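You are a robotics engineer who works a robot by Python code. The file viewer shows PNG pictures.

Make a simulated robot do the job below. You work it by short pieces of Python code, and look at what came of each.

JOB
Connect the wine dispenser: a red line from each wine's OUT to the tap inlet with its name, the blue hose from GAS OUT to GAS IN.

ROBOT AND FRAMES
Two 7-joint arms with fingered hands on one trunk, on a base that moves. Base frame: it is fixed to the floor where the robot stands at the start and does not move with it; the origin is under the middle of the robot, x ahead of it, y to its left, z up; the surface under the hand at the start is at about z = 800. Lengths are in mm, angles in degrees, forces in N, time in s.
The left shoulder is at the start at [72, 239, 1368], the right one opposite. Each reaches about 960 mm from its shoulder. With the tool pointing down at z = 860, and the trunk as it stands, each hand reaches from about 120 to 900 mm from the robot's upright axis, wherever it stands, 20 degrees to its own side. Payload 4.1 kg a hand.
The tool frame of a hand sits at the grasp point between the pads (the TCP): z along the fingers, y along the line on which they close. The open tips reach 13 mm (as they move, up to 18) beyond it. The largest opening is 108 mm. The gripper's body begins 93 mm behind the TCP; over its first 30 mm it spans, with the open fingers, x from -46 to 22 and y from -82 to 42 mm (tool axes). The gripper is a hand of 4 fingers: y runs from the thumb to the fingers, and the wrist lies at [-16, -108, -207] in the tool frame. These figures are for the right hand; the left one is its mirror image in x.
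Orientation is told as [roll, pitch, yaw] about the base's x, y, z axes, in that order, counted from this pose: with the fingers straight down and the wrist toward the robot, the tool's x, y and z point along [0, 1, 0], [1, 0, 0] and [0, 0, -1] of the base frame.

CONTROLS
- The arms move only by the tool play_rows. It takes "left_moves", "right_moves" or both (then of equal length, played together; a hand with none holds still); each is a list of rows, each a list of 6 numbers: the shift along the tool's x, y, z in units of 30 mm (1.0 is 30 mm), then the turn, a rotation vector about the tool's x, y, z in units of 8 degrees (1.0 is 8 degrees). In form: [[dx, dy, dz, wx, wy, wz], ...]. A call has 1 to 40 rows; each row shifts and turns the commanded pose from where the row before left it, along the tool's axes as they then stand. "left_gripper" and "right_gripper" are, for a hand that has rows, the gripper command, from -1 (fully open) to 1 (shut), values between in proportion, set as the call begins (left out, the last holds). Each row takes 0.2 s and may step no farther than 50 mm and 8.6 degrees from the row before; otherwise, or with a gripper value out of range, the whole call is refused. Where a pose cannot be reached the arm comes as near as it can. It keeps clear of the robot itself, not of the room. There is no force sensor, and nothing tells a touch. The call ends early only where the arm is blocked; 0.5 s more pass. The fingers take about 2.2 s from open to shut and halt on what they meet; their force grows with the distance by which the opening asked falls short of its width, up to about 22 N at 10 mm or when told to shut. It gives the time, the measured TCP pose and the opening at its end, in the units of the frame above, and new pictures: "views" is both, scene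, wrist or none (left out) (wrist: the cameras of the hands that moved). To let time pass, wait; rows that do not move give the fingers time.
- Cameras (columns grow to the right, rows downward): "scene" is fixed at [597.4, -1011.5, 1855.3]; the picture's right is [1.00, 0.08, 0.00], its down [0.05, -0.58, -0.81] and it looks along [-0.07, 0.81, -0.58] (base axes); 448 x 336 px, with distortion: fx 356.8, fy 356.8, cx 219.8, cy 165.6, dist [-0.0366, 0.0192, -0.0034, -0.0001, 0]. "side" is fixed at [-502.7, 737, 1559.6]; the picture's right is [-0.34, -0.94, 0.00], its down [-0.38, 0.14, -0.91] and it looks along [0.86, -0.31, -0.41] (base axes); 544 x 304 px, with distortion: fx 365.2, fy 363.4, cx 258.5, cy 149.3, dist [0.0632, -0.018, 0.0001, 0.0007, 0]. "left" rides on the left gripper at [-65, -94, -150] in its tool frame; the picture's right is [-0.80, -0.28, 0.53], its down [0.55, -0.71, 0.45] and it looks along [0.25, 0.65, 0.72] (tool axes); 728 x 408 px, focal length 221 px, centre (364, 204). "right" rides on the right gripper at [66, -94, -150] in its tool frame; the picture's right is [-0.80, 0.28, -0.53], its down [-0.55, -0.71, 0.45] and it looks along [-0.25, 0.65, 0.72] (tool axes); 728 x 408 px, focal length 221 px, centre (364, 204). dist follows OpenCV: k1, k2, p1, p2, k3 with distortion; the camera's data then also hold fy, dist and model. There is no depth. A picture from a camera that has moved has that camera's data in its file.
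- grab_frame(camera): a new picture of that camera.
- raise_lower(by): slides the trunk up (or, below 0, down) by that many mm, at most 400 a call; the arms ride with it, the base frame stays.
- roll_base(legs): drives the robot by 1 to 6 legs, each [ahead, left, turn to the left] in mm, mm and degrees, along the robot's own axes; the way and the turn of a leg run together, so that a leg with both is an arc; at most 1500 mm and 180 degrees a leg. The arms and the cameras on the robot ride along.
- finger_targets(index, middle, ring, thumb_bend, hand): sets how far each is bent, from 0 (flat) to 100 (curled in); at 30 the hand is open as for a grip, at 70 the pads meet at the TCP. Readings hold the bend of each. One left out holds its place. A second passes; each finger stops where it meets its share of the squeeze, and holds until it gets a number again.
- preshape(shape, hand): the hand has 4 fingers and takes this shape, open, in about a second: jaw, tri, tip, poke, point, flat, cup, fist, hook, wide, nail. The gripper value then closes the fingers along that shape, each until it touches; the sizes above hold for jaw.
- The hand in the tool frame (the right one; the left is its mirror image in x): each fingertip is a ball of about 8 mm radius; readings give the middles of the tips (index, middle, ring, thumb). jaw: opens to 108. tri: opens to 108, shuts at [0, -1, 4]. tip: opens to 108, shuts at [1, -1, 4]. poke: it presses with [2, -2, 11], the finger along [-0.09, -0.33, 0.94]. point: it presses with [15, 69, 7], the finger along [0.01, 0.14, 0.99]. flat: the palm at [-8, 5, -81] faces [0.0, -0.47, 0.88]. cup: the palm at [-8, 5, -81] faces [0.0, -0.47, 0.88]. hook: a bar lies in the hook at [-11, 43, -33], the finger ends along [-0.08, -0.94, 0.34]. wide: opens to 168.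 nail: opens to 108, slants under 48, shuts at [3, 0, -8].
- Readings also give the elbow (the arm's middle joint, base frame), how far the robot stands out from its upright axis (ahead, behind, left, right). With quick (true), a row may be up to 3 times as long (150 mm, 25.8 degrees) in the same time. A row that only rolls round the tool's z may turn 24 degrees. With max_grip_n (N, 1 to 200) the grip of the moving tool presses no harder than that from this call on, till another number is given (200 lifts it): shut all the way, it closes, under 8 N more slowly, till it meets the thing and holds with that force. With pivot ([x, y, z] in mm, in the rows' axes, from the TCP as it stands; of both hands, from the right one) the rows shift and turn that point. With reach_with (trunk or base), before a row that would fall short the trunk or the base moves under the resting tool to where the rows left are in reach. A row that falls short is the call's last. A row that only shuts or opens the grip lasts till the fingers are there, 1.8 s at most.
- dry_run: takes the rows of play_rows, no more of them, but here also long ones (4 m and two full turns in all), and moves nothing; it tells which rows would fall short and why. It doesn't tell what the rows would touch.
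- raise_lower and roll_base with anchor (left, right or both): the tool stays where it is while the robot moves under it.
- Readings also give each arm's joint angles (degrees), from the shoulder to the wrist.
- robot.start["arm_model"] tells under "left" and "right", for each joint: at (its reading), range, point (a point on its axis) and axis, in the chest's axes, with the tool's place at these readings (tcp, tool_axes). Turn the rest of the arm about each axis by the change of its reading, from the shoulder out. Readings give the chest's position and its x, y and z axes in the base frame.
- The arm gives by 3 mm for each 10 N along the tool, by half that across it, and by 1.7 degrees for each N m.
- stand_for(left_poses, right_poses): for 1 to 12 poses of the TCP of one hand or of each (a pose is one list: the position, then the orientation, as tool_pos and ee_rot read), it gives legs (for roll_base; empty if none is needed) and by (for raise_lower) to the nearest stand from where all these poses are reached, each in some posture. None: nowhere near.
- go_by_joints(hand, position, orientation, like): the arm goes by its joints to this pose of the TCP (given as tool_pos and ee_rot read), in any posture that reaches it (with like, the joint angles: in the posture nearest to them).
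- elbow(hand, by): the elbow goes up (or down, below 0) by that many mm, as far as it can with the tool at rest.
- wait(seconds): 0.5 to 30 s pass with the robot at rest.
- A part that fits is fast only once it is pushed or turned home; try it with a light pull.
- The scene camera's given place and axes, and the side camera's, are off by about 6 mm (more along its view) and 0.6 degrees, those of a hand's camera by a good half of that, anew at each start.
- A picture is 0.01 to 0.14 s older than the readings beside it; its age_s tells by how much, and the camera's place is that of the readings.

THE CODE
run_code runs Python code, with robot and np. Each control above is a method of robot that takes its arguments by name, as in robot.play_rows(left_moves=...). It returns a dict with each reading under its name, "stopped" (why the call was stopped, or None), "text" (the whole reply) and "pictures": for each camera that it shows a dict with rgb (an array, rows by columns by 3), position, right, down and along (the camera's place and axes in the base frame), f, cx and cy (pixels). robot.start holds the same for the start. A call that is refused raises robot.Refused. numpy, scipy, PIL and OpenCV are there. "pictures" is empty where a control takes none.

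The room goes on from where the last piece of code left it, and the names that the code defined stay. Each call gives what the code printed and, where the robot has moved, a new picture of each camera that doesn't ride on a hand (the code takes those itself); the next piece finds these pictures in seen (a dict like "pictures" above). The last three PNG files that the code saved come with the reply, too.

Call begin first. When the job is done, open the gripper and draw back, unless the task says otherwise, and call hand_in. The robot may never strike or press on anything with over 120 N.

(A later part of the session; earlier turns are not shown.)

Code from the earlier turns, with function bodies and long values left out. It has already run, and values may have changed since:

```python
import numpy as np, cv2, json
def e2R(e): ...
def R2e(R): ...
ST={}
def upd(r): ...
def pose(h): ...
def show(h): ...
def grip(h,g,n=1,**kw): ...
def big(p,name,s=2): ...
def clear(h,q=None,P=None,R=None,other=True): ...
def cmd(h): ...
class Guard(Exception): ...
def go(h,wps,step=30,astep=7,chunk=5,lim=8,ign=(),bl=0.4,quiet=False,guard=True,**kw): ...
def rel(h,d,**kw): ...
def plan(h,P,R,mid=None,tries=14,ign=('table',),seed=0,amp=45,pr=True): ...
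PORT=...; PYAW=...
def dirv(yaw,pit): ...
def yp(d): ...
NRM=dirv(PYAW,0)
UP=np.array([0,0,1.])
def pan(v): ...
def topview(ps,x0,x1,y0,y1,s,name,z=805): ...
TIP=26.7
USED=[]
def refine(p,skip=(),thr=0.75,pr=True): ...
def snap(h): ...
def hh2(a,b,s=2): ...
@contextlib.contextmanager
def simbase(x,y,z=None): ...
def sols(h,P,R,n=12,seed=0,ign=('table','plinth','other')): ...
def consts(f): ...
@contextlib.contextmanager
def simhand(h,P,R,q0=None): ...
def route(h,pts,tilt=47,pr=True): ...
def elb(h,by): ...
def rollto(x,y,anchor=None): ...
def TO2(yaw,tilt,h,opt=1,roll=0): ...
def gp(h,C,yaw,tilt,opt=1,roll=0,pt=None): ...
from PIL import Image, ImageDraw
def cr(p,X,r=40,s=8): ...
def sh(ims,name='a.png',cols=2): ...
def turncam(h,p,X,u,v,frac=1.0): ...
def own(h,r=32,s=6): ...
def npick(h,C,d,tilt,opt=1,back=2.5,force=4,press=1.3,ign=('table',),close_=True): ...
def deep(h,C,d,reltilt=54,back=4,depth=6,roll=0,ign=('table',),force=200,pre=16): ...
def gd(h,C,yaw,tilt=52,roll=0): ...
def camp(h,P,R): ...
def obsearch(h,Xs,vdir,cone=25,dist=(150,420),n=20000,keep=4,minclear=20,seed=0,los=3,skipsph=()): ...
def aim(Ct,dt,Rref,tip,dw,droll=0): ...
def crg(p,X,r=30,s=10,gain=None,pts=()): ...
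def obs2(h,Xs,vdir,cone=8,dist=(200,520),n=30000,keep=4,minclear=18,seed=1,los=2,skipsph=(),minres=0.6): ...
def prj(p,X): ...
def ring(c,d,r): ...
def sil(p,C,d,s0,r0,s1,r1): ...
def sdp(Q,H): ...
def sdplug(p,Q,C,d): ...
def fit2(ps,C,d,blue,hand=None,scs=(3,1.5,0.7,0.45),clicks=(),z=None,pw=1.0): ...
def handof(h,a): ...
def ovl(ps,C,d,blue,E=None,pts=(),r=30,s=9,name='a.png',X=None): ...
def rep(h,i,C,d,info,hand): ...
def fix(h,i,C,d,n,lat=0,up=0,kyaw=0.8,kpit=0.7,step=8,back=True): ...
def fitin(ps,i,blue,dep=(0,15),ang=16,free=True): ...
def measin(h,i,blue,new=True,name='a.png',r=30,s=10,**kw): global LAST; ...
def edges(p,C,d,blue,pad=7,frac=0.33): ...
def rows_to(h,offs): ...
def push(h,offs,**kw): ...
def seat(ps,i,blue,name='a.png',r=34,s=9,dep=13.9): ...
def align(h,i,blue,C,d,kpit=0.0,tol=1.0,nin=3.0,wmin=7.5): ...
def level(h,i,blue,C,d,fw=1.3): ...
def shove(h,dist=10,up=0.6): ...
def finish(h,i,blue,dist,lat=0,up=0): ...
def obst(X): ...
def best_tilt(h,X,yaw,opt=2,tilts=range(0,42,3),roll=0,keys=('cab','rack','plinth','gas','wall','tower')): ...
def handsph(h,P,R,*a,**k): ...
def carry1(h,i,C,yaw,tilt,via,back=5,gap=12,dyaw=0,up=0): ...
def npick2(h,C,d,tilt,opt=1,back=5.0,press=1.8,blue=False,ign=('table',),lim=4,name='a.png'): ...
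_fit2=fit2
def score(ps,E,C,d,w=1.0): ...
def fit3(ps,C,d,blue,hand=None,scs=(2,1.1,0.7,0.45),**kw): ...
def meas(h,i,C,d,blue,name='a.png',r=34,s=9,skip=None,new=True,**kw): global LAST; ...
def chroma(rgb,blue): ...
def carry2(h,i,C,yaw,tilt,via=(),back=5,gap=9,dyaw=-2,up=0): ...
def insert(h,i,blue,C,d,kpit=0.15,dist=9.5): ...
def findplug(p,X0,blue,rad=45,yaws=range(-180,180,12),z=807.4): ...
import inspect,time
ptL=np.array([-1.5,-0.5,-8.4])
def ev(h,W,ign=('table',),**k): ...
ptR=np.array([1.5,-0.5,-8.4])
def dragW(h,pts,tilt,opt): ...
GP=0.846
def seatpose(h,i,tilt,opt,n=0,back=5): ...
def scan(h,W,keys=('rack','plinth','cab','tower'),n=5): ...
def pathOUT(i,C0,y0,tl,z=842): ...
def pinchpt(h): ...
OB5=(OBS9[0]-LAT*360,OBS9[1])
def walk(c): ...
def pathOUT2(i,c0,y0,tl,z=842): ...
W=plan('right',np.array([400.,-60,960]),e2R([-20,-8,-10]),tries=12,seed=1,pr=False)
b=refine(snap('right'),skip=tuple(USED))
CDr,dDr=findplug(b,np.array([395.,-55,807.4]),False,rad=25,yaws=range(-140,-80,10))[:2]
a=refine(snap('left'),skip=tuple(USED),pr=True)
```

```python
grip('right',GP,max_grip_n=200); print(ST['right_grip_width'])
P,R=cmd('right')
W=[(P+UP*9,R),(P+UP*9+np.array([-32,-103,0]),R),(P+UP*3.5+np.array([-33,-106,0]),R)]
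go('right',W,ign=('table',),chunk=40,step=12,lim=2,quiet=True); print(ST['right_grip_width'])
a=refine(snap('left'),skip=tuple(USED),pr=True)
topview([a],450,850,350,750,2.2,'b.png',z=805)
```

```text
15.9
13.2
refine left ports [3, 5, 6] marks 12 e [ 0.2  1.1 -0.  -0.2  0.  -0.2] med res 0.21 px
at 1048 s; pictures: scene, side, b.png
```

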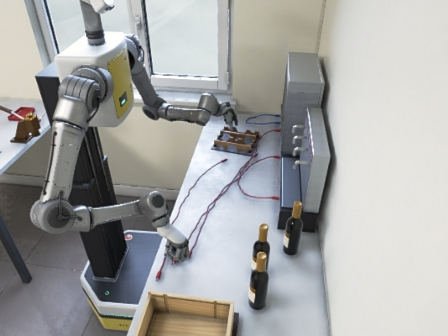

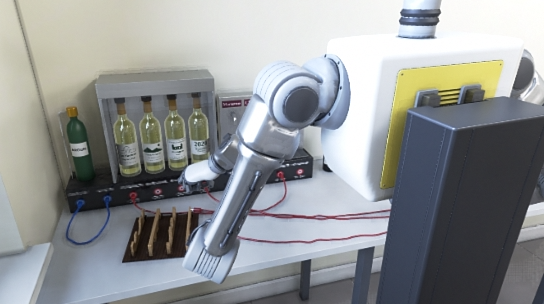

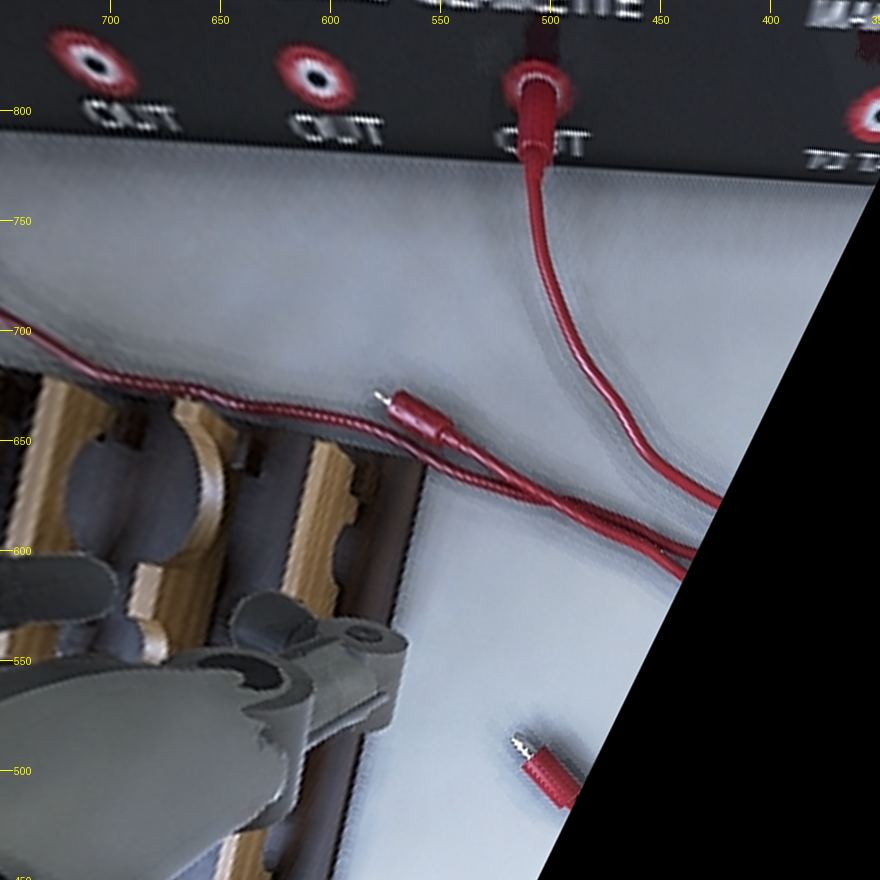

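```python
P,R=cmd('right')
W=[(P+UP*5.5,R),(P+UP*5.5+np.array([-8,-110,0]),R),(P+np.array([-8,-113,0]),R)]
print(ev('right',W))
go('right',W,ign=('table',),chunk=40,step=12,lim=2,quiet=True); print(ST['right_grip_width']); show('right')
W=[(np.array([500.,430,950]),cmd('left')[1])]
print(ev('left',W))
```

```text
err 0 marg 33 clear 41 ('crate', 12, 5) q [-16.  57. -40. 106. -16. -61.  78.] elb [   8. -318. 1166.]
13.1
right [ 355.1 -276.2  802.7] [-20.    0.  -19.7] w 13.1 elb [   8.5 -317.1 1169.7] q [-16.2  57.1 -40.2 106.1 -16.  -60.5  78. ] t 1050.3
err 0 marg 10 clear 117 ('rack', 14, 0) q [   3.   12.  -42.  113.  -36. -105.  123.] elb [ 119.  529. 1012.]
at 1051 s; pictures: scene, side
```

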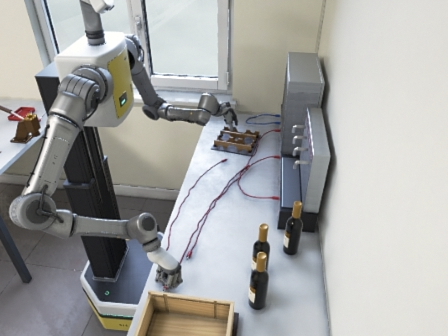

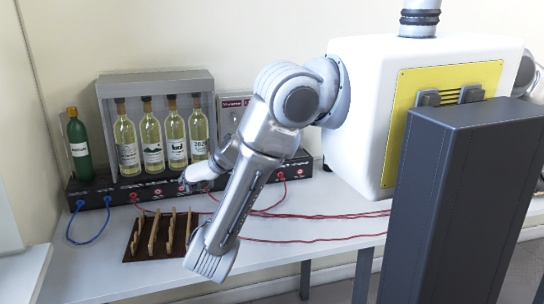

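```python
go('left',W,quiet=True)
a=refine(snap('left'),skip=tuple(USED),pr=True)
topview([a],400,800,200,650,2.2,'b.png',z=805)
```

```text
refine left ports [2, 3, 5] marks 10 e [-0.8  1.8 -0.3 -0.1  0.1 -0.1] med res 0.21 px
at 1053 s; pictures: scene, side, b.png
```

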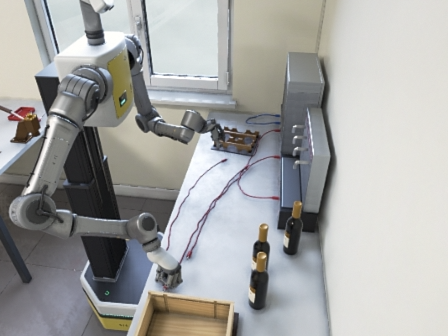

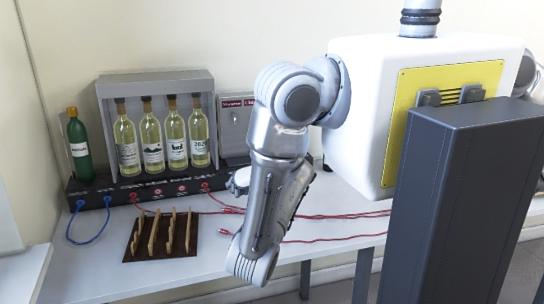

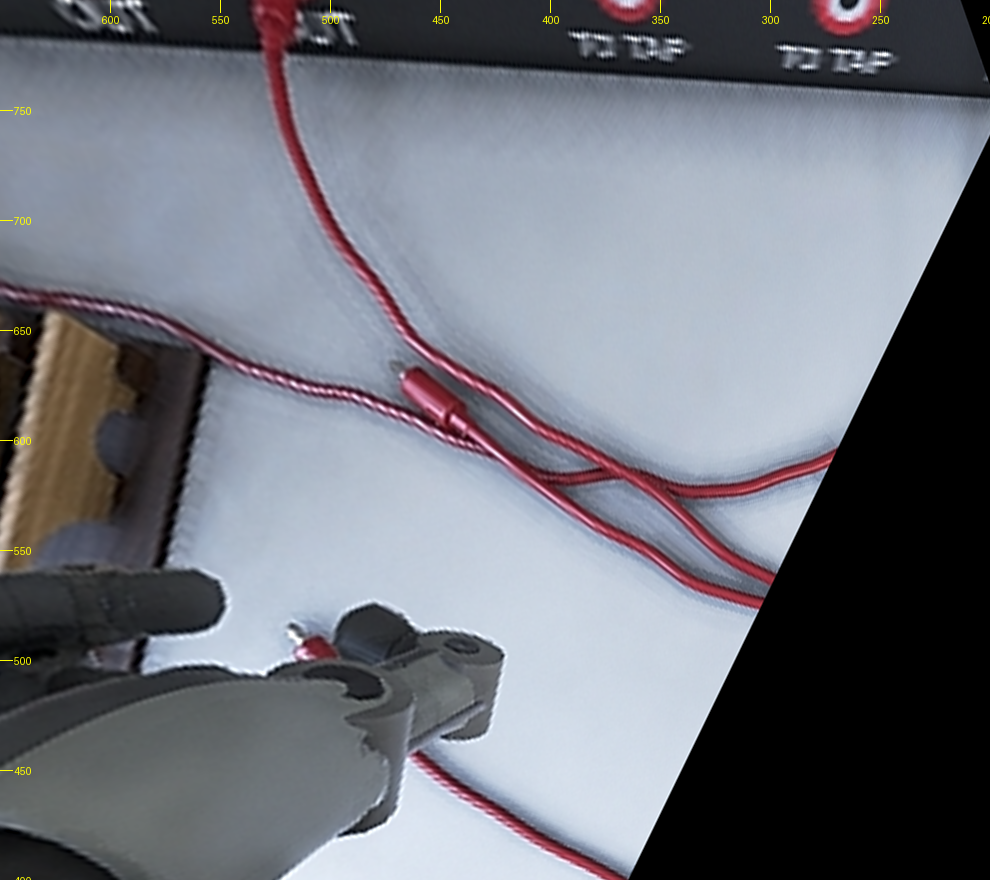

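```python
grip('right',0.48,max_grip_n=200)
rel('right',UP*45,ign=('table',),quiet=True)
go('left',[(np.array([560.,660,990]),cmd('left')[1])],quiet=True)
Xc=np.array([553.,365,809.5]); yc=57
nrm=dirv(yc-90,0)
P,R=gp('right',Xc-nrm*9,yc,10,2,pt=ptR); print(P,R2e(R))
W=[(np.array([420.,-100,930]),cmd('right')[1]),(P+UP*60,R)]
print(ev('right',W+[(P,R)]))
```

```text
[545.9 369.6 801. ] [ 10.  -0. -33.]
err 0 marg 10 clear 67 ('crate', 12, 0) q [ 26. -12. -62.  56. -21. -78. 111.] elb [ 240.  112. 1059.]
at 1059 s; pictures: scene, side
```

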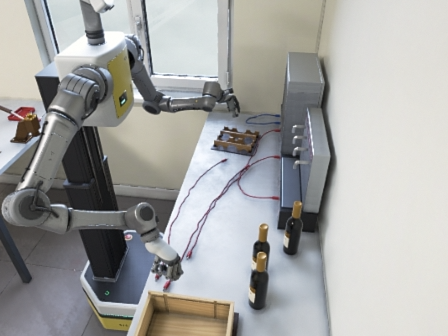

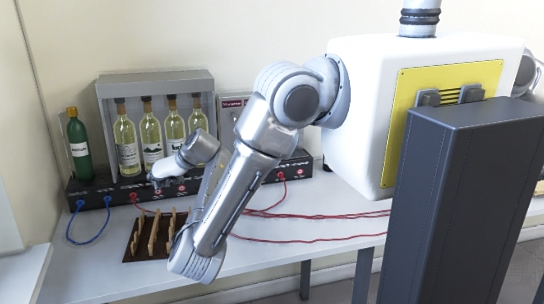

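```python
go('right',W,quiet=True,ign=('table',)); show('right'); print({k:round(v[0]) for k,v in clear('right').items() if v[0]<120})
b=refine(snap('right'),skip=tuple(USED))
topview([b],450,750,250,550,3,'b.png',z=804)
T=np.array(ST['right_fingertips']); Pm,Rm=pose('right'); print([np.round(Pm+Rm@T[k],1) for k in (0,3)])
```

```text
right [544.8 369.1 859.7] [  9.9   0.1 -33.1] w 29.2 elb [ 285.4   77.7 1073.6] q [ 33.8  -4.8 -71.8  72.9  -7.8 -91.7 115.1] t 1066.5
{'table': 58, 'other': 105}
refine right ports [0, 2, 3, 5] marks 24 e [-0.7  0.9  0.8 -0.2 -0.1 -0.1] med res 0.07 px
[array([563.1, 357.3, 866.5]), array([523.3, 380. , 868.4])]
at 1067 s; pictures: scene, side, b.png
```

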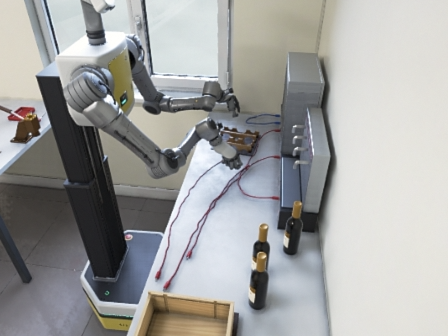

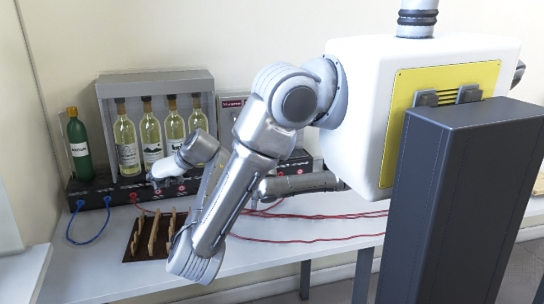

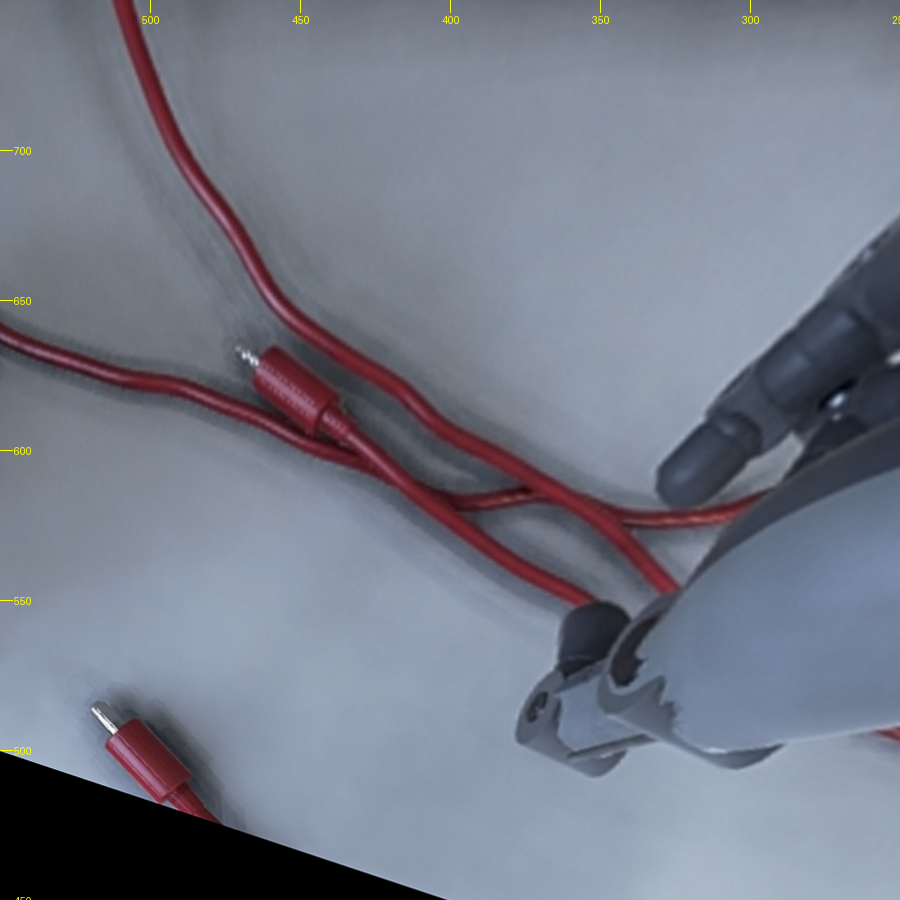

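```python
Pd=P+np.array([3,0,0.6])
go('right',[(Pd+UP*15,R),(Pd,R)],quiet=True,ign=('table',),step=10,lim=2); show('right')
grip('right',1.0,n=2,max_grip_n=6); print(ST['right_grip_width'])
go('right',[(Pd+UP*1.5,R),(Pd+UP*1.5+np.array([-85,-22,0]),R)],quiet=True,ign=('table',),step=10,lim=2,chunk=40); print(ST['right_grip_width'])
grip('right',0.48,max_grip_n=200)
rel('right',UP*55,ign=('table',),quiet=True)
b=refine(snap('right'),skip=tuple(USED))
topview([b],400,750,250,550,2.7,'b.png',z=804)
```

```text
right [547.6 369.9 802.3] [  9.9   0.  -33.1] w 28.8 elb [ 316.9   75.  1094.3] q [ 40.1  -4.1 -85.1  63.3   2.9 -83.2 127.7] t 1068.9
0.0
0.0
refine right ports [0, 2, 3] marks 11 e [-0.5  0.3 -0.2 -0.   0.   0. ] med res 0.08 px
at 1076 s; pictures: scene, side, b.png
```

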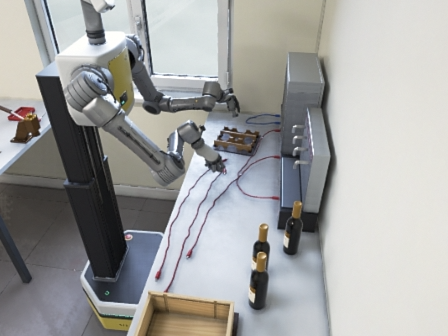

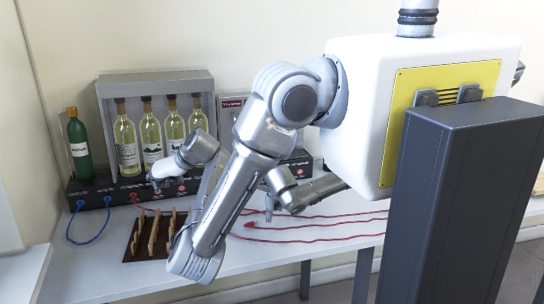

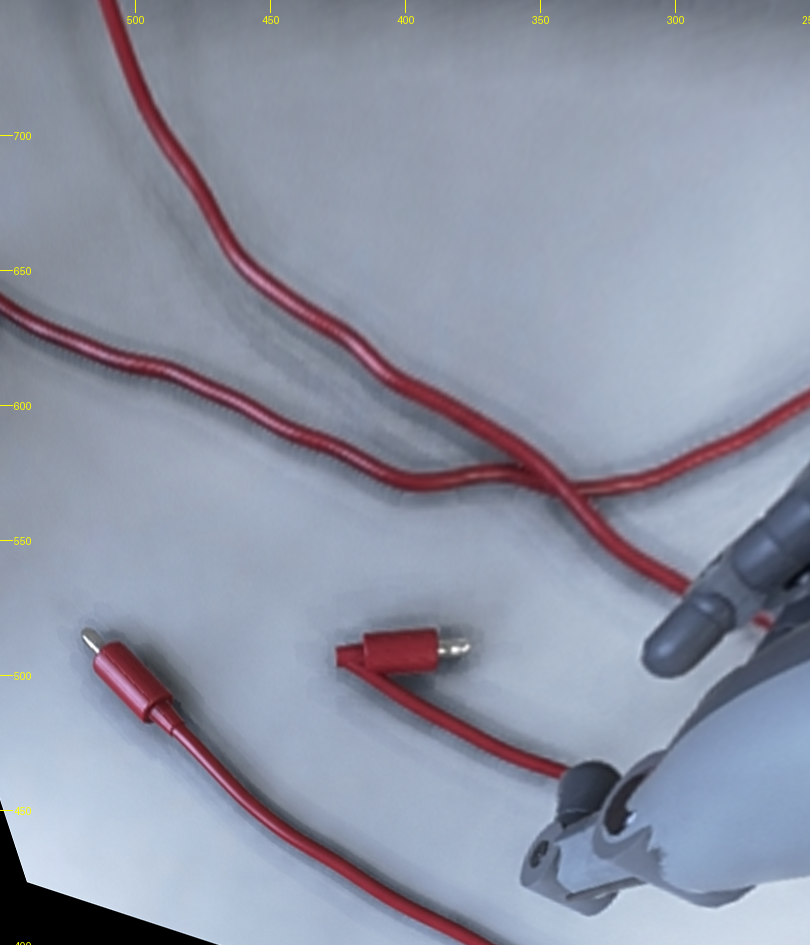

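```python
sh([crg(b,np.array([508,410,807.]),r=40,s=10)],'a.png',cols=1)
big(b,'b.png',2)
Cq,dq=findplug(b,np.array([509.,402,807.4]),False,rad=20,yaws=range(-110,-60,10))[:2]
sh([crg(b,np.array([508,410,807.]),r=40,s=10)],'c.png',cols=1)
```

```text
plug [506.4 402.4 807.4] [-85.1  -0.2] [89]
at 1076 s; pictures: b.png, a.png, c.png
```

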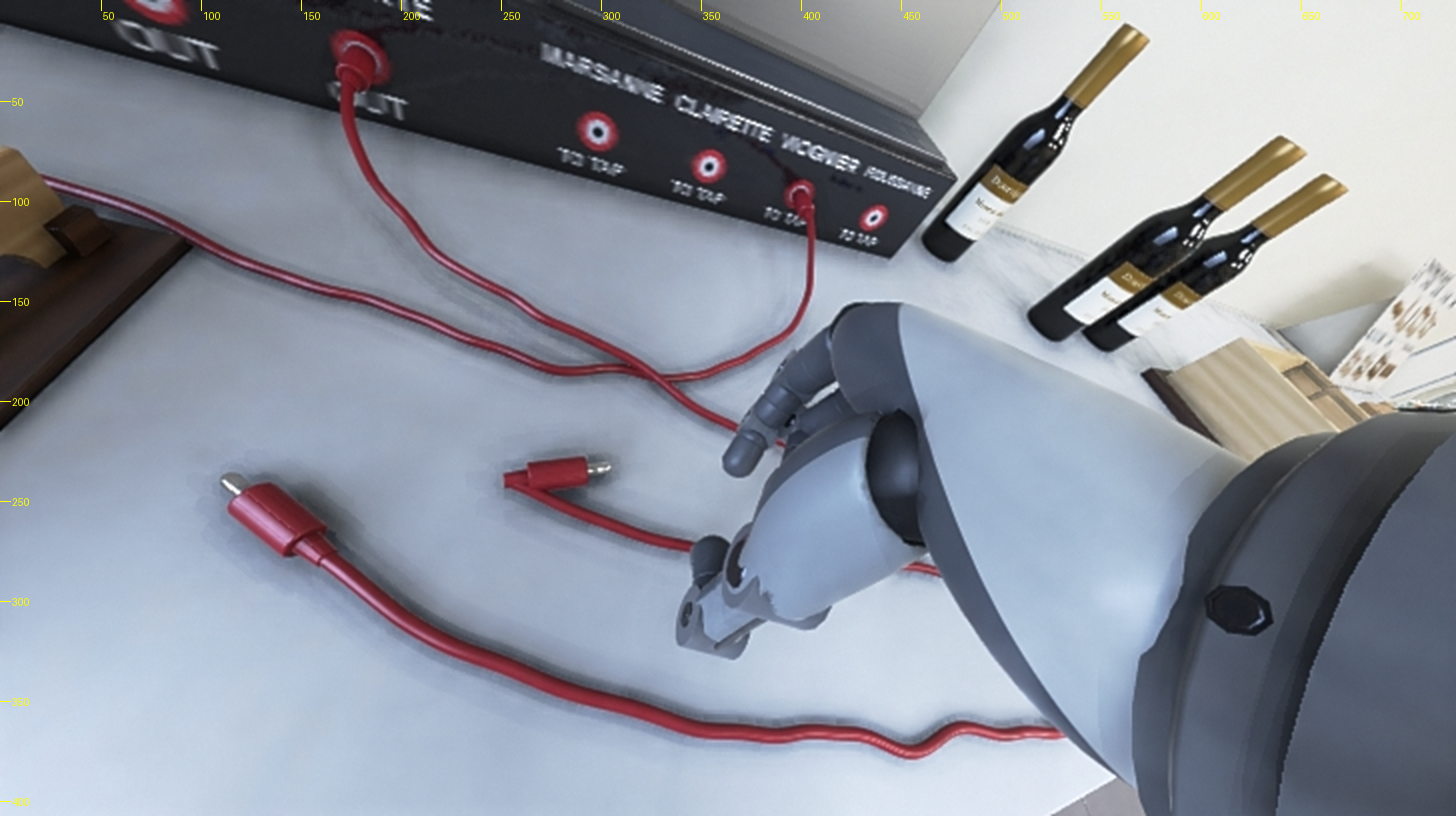

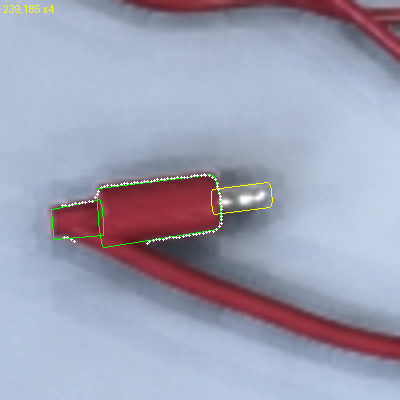

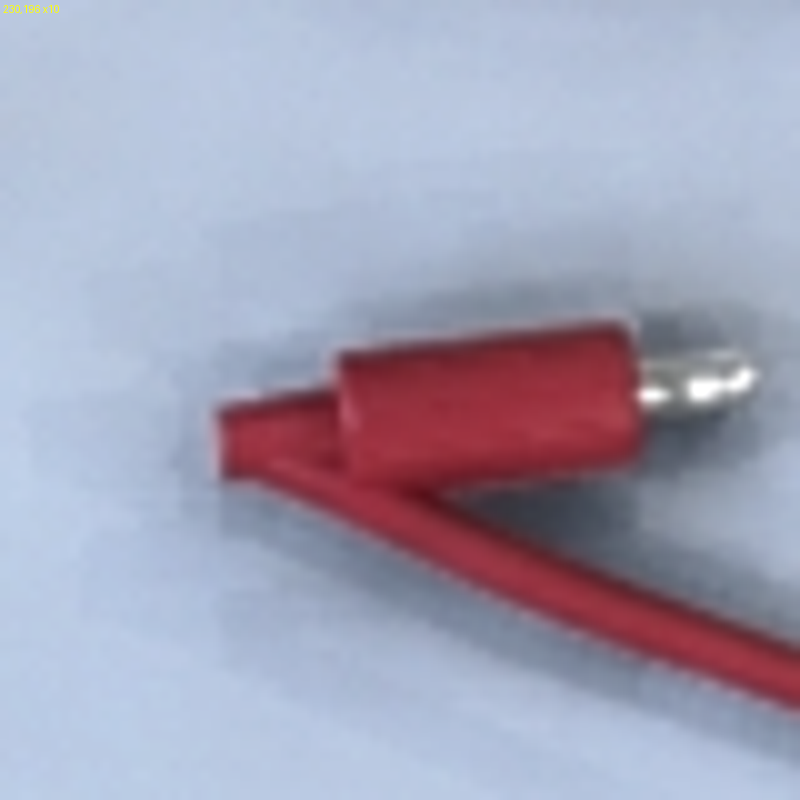

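```python
upd(robot.preshape(shape='point',hand='right')); print(ST['right_fingertips'],ST['right_bend'])
T=np.array(ST['right_fingertips'])
Rp=e2R([0,0,-25])
def tippose(X,R=Rp,k=0): return (np.array(X,float)-R@np.array(ST['right_fingertips'])[k],R)
Tl=Cq-dq*22.8; print(Tl)
arc=[(494.5,380.5)]+[(Tl[0]+r*np.cos(np.radians(an)),Tl[1]+r*np.sin(np.radians(an))) for an,r in ((-92,42),(-78,39),(-60,35),(-42,32),(-24,30),(-6,30),(10,30))]
print(np.round(arc))
Wp=[tippose((*arc[0],850)),tippose((*arc[0],811))]+[tippose((*q,811)) for q in arc[1:]]
print(ev('right',Wp)); print([np.round(Wp[1][0]+Rp@t) for t in T])
```

```text
[[15.1, 70.6, -1.1], [-11.6, -8.8, -55.4], [-27.2, -10.7, -64.4], [11.8, 37.3, -28.6]] [26.0, 96.0, 99.0, 96.0]
[504.5 425.2 807.5]
[[494. 380.]
 [503. 383.]
 [513. 387.]
 [522. 395.]
 [528. 404.]
 [532. 413.]
 [534. 422.]
 [534. 430.]]
err 0 marg 6 clear 50 ('other', 37, 11) q [ 44. -17. -95.  57.  14. -90. 124.] elb [ 300.  158. 1116.]
[array([494., 380., 811.]), array([411., 390., 865.]), array([403., 377., 874.]), array([463., 392., 838.])]
at 1078 s; pictures: scene, side
```

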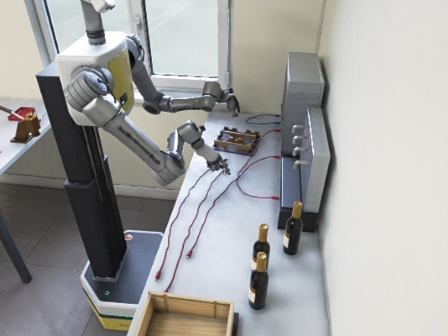

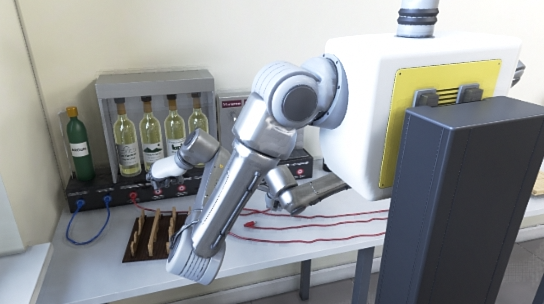

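```python
go('right',Wp[:1],quiet=True,ign=('table',))
go('right',Wp[1:2],quiet=True,ign=('table',),step=10,lim=2); show('right')
b1=refine(snap('right'),skip=tuple(USED),pr=False)
go('right',Wp[2:6],quiet=True,ign=('table',),step=5,lim=2,chunk=40); show('right')
b2=refine(snap('right'),skip=tuple(USED),pr=False)
topview([b1,b2],440,600,330,490,3.5,'b.png',z=806)
```

```text
right [423.8 395.5 810. ] [ -0.2  -0.1 -24.7] w 103.7 elb [ 320.8   92.7 1104.9] q [  43.8   -6.4 -100.1   77.    14.6  -98.6  131.6] t 1079.9
right [458.7 420.2 808. ] [  0.2   0.2 -25.2] w 103.7 elb [ 321.1  124.  1114.3] q [ 45.9 -10.7 -97.9  66.9  16.6 -93.  128.6] t 1082.5
at 1083 s; pictures: scene, side, b.png
```

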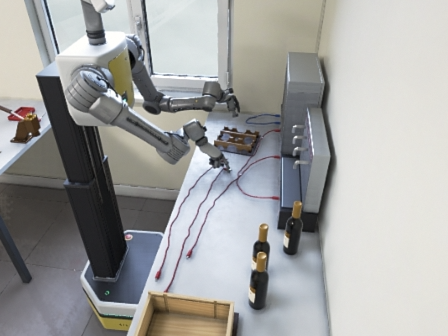

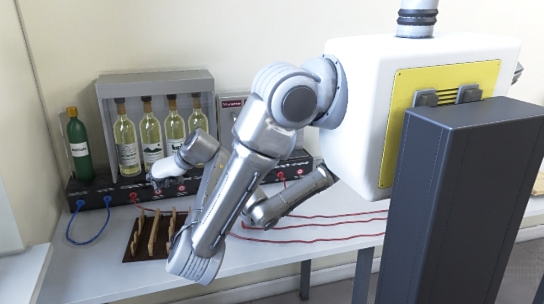

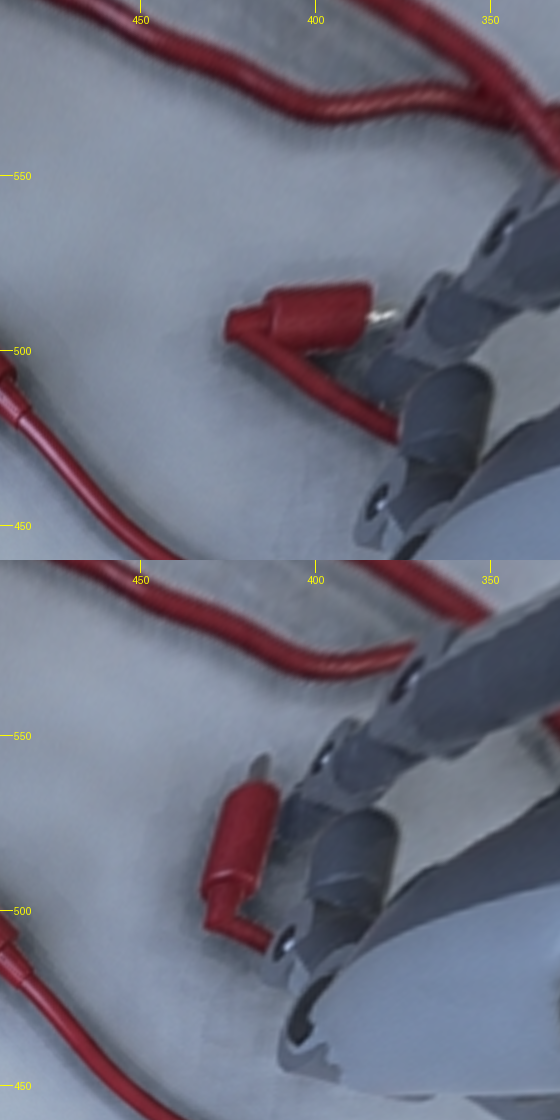

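```python
Tl=np.array([495.,431])
arc=[(Tl[0]+r*np.cos(np.radians(an)),Tl[1]+r*np.sin(np.radians(an))) for an,r in ((-32,33),(-15,30),(3,29),(20,29))]
Wp=[tippose((*q,812)) for q in arc]
print(np.round(arc),ev('right',Wp))
go('right',Wp,quiet=True,ign=('table',),step=5,lim=2,chunk=40)
b1=refine(snap('right'),skip=tuple(USED),pr=False)
rel('right',np.array([3,-8,0.]),quiet=True,ign=('table',)); rel('right',np.array([0,-30,50.]),quiet=True,ign=('table',))
b2=refine(snap('right'),skip=tuple(USED),pr=False)
topview([b1,b2],420,600,330,530,3,'b.png',z=806)
```

```text
[[523. 414.]
 [524. 423.]
 [524. 433.]
 [522. 441.]] err 0 marg 5 clear 40 ('other', 37, 3) q [ 47. -18. -99.  57.  19. -91. 127.] elb [ 306.  167. 1126.]
at 1086 s; pictures: scene, side, b.png
```

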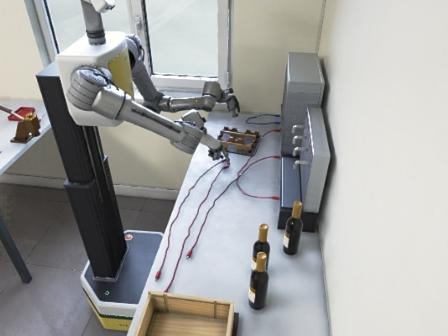

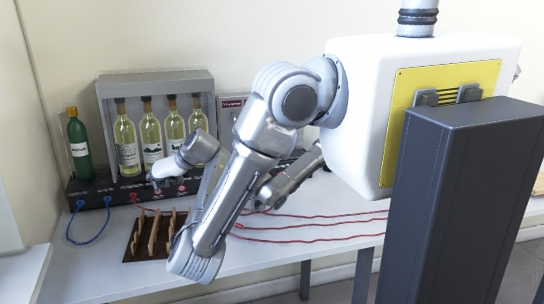

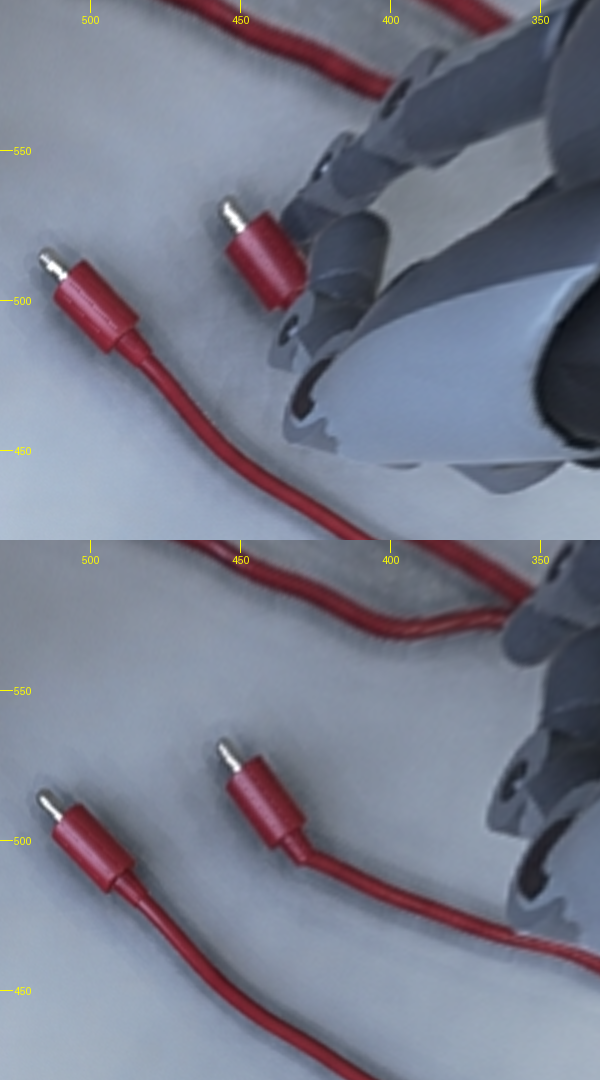

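```python
CDl,dD=findplug(b2,np.array([512.,441,807.4]),False,rad=20,yaws=range(0,70,10))[:2]
rel('right',np.array([0,-120,90.]),quiet=True)
upd(robot.preshape(shape='nail',hand='right')); grip('right',0.48,max_grip_n=200)
for sd in range(3):
    W=plan('right',OB5[0]+np.array([-150,-100,30]),OB5[1],tries=14,seed=sd,pr=False); print(ev('right',W))
# convergence test of the fast fit
aa,bb=LAST[0],LAST[1]
rng=np.random.default_rng(0)
for k in range(6):
    dn=dirv(PYAW+4+rng.uniform(-6,6),4+rng.uniform(-9,9)); Cn=PORT[5]-NRM*2.8-UP*3-dirv(PYAW+5,4)*TIP+rng.uniform(-3,3,3)*[0.7,0.7,1.3]
    t=time.time(); o=_fit2([aa,bb],Cn,dn,False); print('%.2f'%(time.time()-t),pan(o[0]+o[1]*TIP-PORT[5]),yp(o[1]),o[2]['n'])
```

```text
plug [511.1 441.8 807.4] [36.9  0.3] [84]
err 0 marg 13 clear 126 ('other', 0, 0) q [  75.   37. -132.   78. -100.  -90.  136.] elb [ 446. -137. 1323.]
err 0 marg 20 clear 132 ('other', 0, 0) q [  62.   45. -106.   80. -120.  -73.  142.] elb [ 401. -199. 1276.]
err 0 marg 13 clear 125 ('other', 0, 0) q [  74.   37. -131.   78. -101.  -89.  136.] elb [ 445. -140. 1321.]
0.70 [-2.8  0.3 -3.2] [2.1 4.1] [65, 57]
0.87 [-2.8  0.3 -3.2] [2.1 4.1] [65, 57]
0.92 [-2.8  0.3 -3.2] [2.1 4.1] [65, 57]
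1.01 [-2.8  0.3 -3.2] [2.1 4.1] [67, 57]
1.04 [-2.8  0.3 -3.2] [2.1 4.1] [65, 57]
1.24 [-2.8  0.3 -3.2] [2.1 4.1] [65, 57]
at 1091 s; pictures: scene, side, a.png
```

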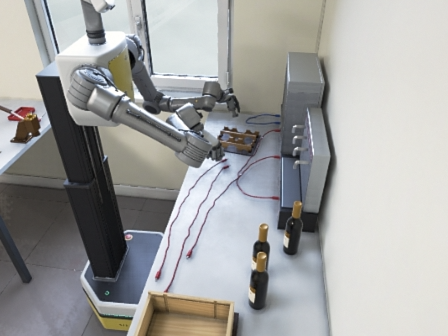

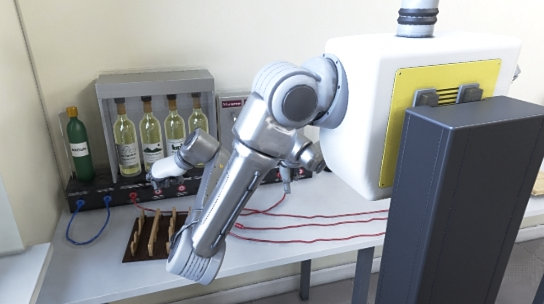

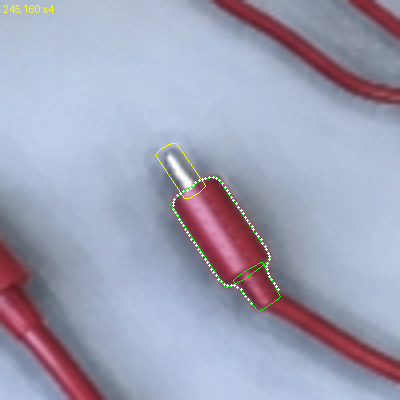

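```python
QL=[]
def qm(h,i,C,d,scs=(3,1.3,0.55),skipi=False):
    o='right' if h=='left' else 'left'
    sk=tuple(USED)+((i,) if skipi else ())
    a=refine(snap(h),skip=sk,pr=False); b=refine(snap(o),skip=sk,pr=False)
    C,d,info=_fit2([a,b],C,d,False,scs=scs)
    e=rep(h,i,C,d,info,handof(h,a))
    QL.append((a,b,C,d,info,i))
    if ST[h+'_grip_width']<WMIN[h] or info['n'][0]<30: raise Guard('lost?')
    return C,d,e
WMIN={'left':9.2,'right':10.2}
def qshow(n=4,s=5):
    ims=[]
    for a,b,C,d,info,i in QL[-n:]:
        ovl([a,b],C,d,False,E=info['E'],r=34,s=s,X=PORT[i]-NRM*14,name='t.png'); ims.append(Image.open('t.png').copy())
    sh(ims,'a.png',cols=2)
def qins(h,i,W,g=0.828,y0=3):
    QL.clear()
    try:
        if W is not None:
            grip(h,g,max_grip_n=200)
            go(h,W,ign=('table',),chunk=40,step=24,astep=7,lim=2,quiet=True,guard=False)
        dn=dirv(PYAW+y0,6); C,d,e=qm(h,i,PORT[i]-NRM*9-dn*TIP,dn)
        for att in range(2):
            for k in range(3):
                y,p=yp(d)
                fix(h,i,C,d,-2.8,kyaw=0.6 if k==0 else 0.3,kpit=0.1)
                dn=dirv(PYAW+(y-PYAW)*0.5,p*0.9); C,d,e=qm(h,i,PORT[i]-NRM*2.8-dn*TIP,dn,scs=(2.2,1.0,0.55),skipi=True)
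                if max(abs(e[1]),abs(e[2]))<3: break
            else: raise Guard('not aligned')
            la,u=-e[1],-e[2]+0.3; n0=-1.6-e[0]
            push(h,[(min(n0,0.5),la,u),(n0,la,u),(n0+3,la,u),(n0+6.4,la,u)])
            C,d,e=qm(h,i,PORT[i]+NRM*3.3-d*TIP,d,scs=(2.2,1.0,0.55),skipi=True)
            if e[0]>2.2 and max(abs(e[1]),abs(e[2]))<2.3: break
        else: raise Guard('not in')
        y,p=yp(d); y-=PYAW
        if abs(p)>4.5 or abs(y)>4.5:
            la,u=27*np.sin(np.radians(y))*0.9,27*np.sin(np.radians(p))*0.9
            push(h,[(0.4,la*.5,u*.5),(1.0,la,u)])
        shove(h,9.5,0.3)
        return True
    except Guard as ex:
        print('GUARD',ex); return False
    finally:
        qshow()
W=plan('right',OB5[0]+np.array([-150,-100,30]),OB5[1],tries=14,seed=1,pr=False)
go('right',W,quiet=True); show('right')
go('left',[(np.array([540.,520,930]),cmd('left')[1])],quiet=True)
rollto(87,200)
show('left');show('right')
P,R=gp('left',CDl+UP*2,33,31,2,pt=ptL)
W=[(P+UP*35-dD*40,R)]
print(ev('left',W))
```

```text
right [ 573.6  202.2 1086.3] [-89.8 -44.9 136.6] w 28.5 elb [ 399.7 -197.8 1277.6] q [  62.    45.3 -106.1   81.2 -119.7  -72.9  141.4] t 1097.9
base None [85.3, 199.2, 0.5] [90.7, 199.1, 1388.5]
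left [617.3 491.5 931.3] [-28.8  -0.7  81.3] w 26.8 elb [ 192.9  531.6 1019.6] q [  1.1  16.5 -29.9 110.2 -30.8 -93.5 118.3] t 1101.9
right [ 655.9  173.8 1085.4] [-89.9 -44.9 136.7] w 28.5 elb [ 486.5 -233.4 1280.7] q [  61.9   45.3 -106.2   81.3 -119.6  -72.9  141.5] t 1101.9
err 0 marg 8 clear 103 ('rack', 14, 0) q [  -8.   -6.  -32.   91.  -51. -107.  156.] elb [ 128.  383. 1010.]
at 1102 s; pictures: scene, side
```

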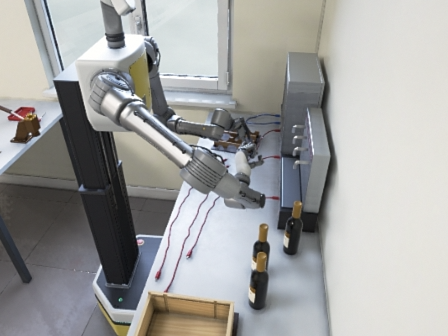

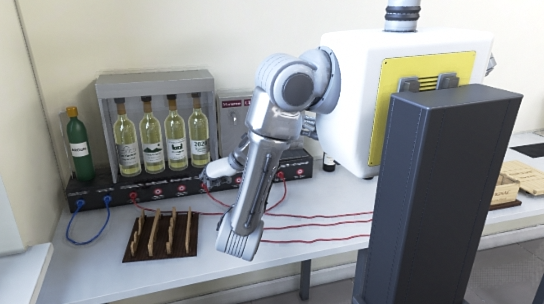

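```python
print({k:round(v[0]) for k,v in clear('right').items() if v[0]<150})
go('left',W,quiet=True,ign=('table',)); show('left')
a=refine(snap('left'),skip=tuple(USED),pr=True)
C_,d_,info=fit2([a],CDl,dD,False,z=807.4); print(C_,yp(d_),info['n'])
assert info['n'][0]>60
CDl,dD=C_,d_
npick2('left',CDl,dD,30,opt=2,back=5,press=3.5); show('left')
c0=pinchpt('left')
def pathOUT3(i,c0,y0,tl,z=846):
    pts=[((c0[0]+1,c0[1]+1,823),y0),((610,482,z-4),y0-8),((680,512,z+2),22),((722,560,z+2),8)]
    if i==6: pts+=[((736,630,z),4)]
    return dragW('left',pts,tl,2)+[seatpose('left',i,tl,2,n=-9)]
W=pathOUT3(5,c0,yp(dD)[0],30)
print(scan('left',W)); print(ev('right',[OB5]))
with simhand('right',OB5[0],OB5[1]):
    print(ev('left',W)); print(ev('left',W,ign=('table','rack','plinth','cab')))
```

```text
{'bot0': 144, 'bot1': 80, 'bot2': 149, 'tower': 120, 'table': 145}
left [481.9 422.2 835.2] [-31.2  -0.3 123.1] w 26.8 elb [ 139.9  415.  1006.3] q [  -6.5   -1.3  -36.6   92.1  -46.1 -111.8  160.4] t 1104.5
refine left ports [5, 6] marks 1 e [-0.3  0.5 -0.5  0.   0.2 -0. ] med res 0.04 px
[511.9 441.8 807.4] [36.4  0.1] [100]
off [-1.4 -0.6  0. ] lag z 1.2 mid z 809.9 ax 4.4 lat 1.3 yaw -0.7 map ax 5.4 lat 0.6 [101]
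left [511.3 440.  802.9] [-30.1   0.1 126.4] w 27.2 elb [ 167.3  413.6 1007.1] q [  -1.8   -1.5  -32.    83.5  -41.3 -108.2  164. ] t 1107.5
{'plinth': (31, 14, (744, 594)), 'cab': (38, 0, (725, 561)), 'tower': (90, 0, (693, 525)), 'rack': (14, 12, (704, 537))}
err 0 marg 24 clear 61 ('tower', 15, 4) q [  62.   24. -102.   56. -118.  -70.  148.] elb [ 515. -103. 1227.]
err 0 marg 8 clear 15 ('rack', 12, 9) q [ 17.  23. -28.  72. -19. -71. 133.] elb [ 296.  563. 1054.]
err 0 marg 8 clear 58 ('other', 37, 7) q [ 17.  23. -28.  72. -19. -71. 133.] elb [ 296.  563. 1054.]
at 1108 s; pictures: scene, side, a.png
```

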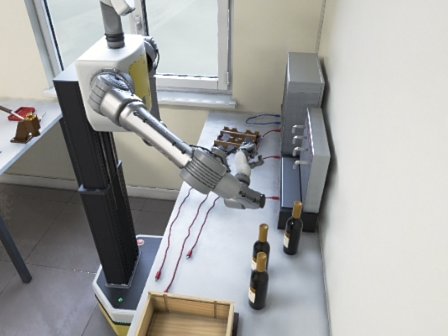

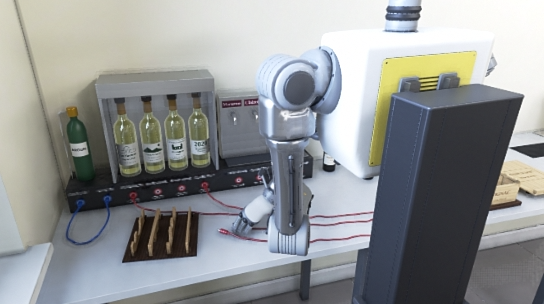

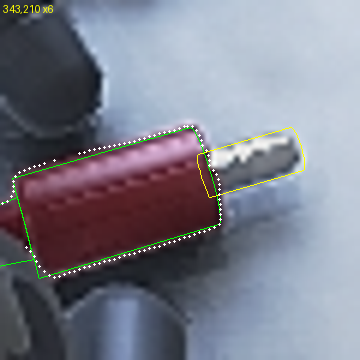

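```python
go('right',[OB5],quiet=True)
b=refine(snap('right'),skip=tuple(USED),pr=True)
ok=qins('left',5,W); print(ok)
```

```text
refine right ports [5] marks 6 e [-0.8  1.8  0.7 -0.3  0.  -0.3] med res 0.10 px
t 1113.8 w 11.8 tip n -9.3 lat 1.5 up -5.3 | yaw -0.9 pit 1.4 | off ax 4.7 lat 0.4 up -3.0 [78, 47] [0.2 0.1]
t 1114.5 w 11.8 tip n -2.7 lat -1.9 up 0.4 | yaw 0.6 pit 1.8 | off ax 4.4 lat -0.2 up -2.3 [79, 49] [0.2 0. ]
lag [-0.2 -2.1 -1.8] w 12.6
t 1116.8 w 12.6 tip n 3.6 lat -0.1 up 0.6 | yaw 2.6 pit 2.5 | off ax 3.9 lat 0.0 up -2.7 [75, 50] [0.2 0. ]
lag [-5.4  0.6 -1.9] w 9.1
True
at 1119 s; pictures: scene, side, t.png, a.png
```

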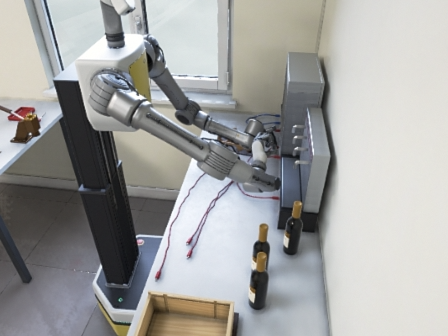

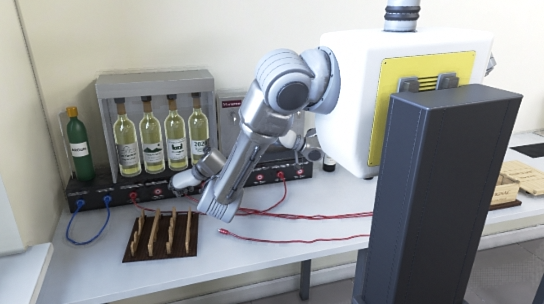

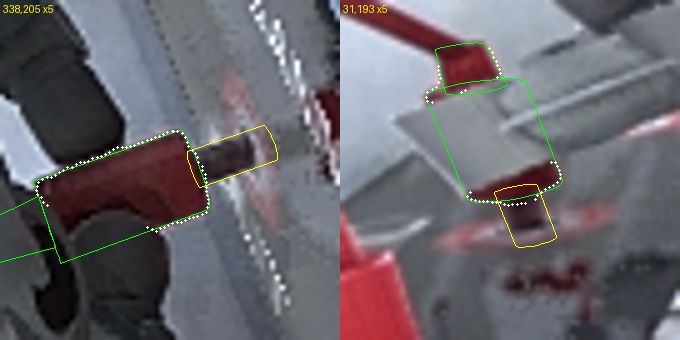

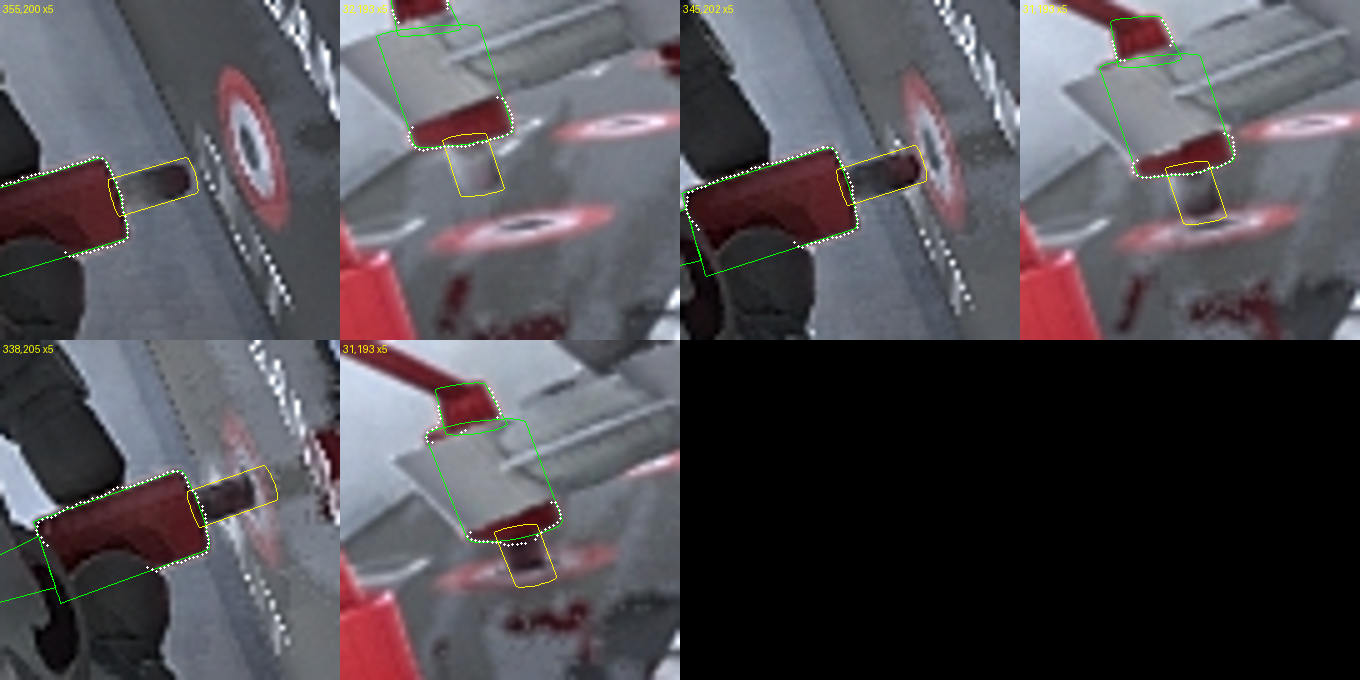

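```python
C1,d1,e=measin('left',5,False,dep=(3,14),ang=10,name='a.png')
```

```text
t 1118.9 w 9.1 tip n 8.9 lat 0.4 up 0.4 | yaw -0.3 pit 1.3 | off ax 2.2 lat 0.7 up -3.5 [68, 54] [0.2 0.3]
at 1119 s; pictures: a.png
```

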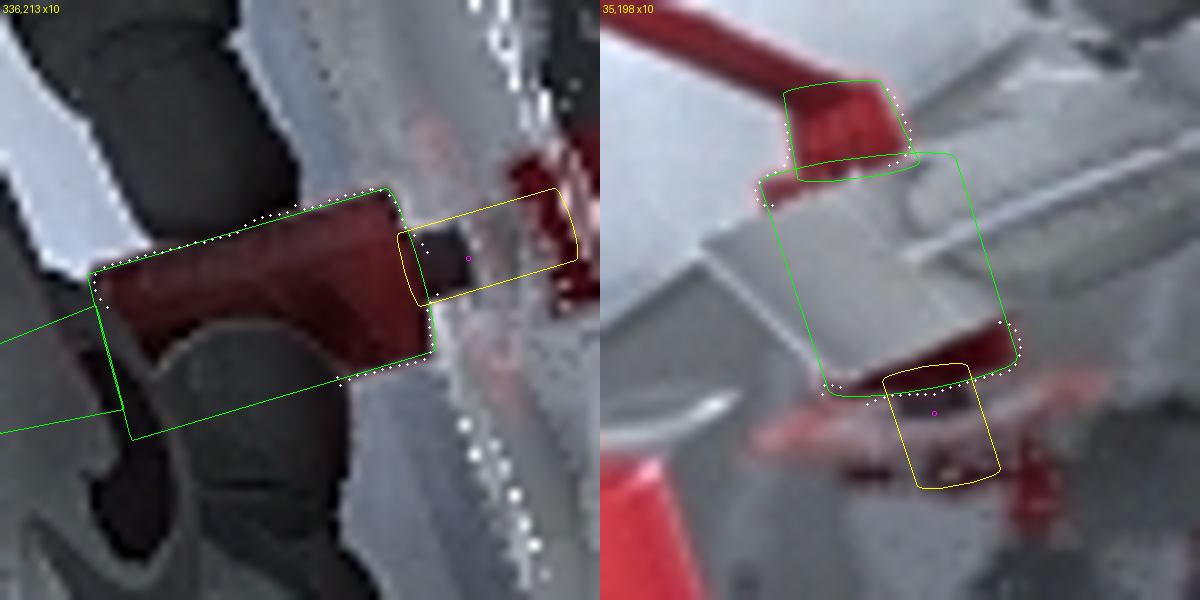

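```python
finish('left',5,False,7.5,up=-0.8)
```

```text
lag [-7.1 -0.5 -1.4] w 9.7
lag [-3.  -0.7 -1.2] w 9.4
oRou gap -0.0 lat -0.2 up -0.6 [72, 34]
at 1124 s; pictures: scene, side, a.png
```

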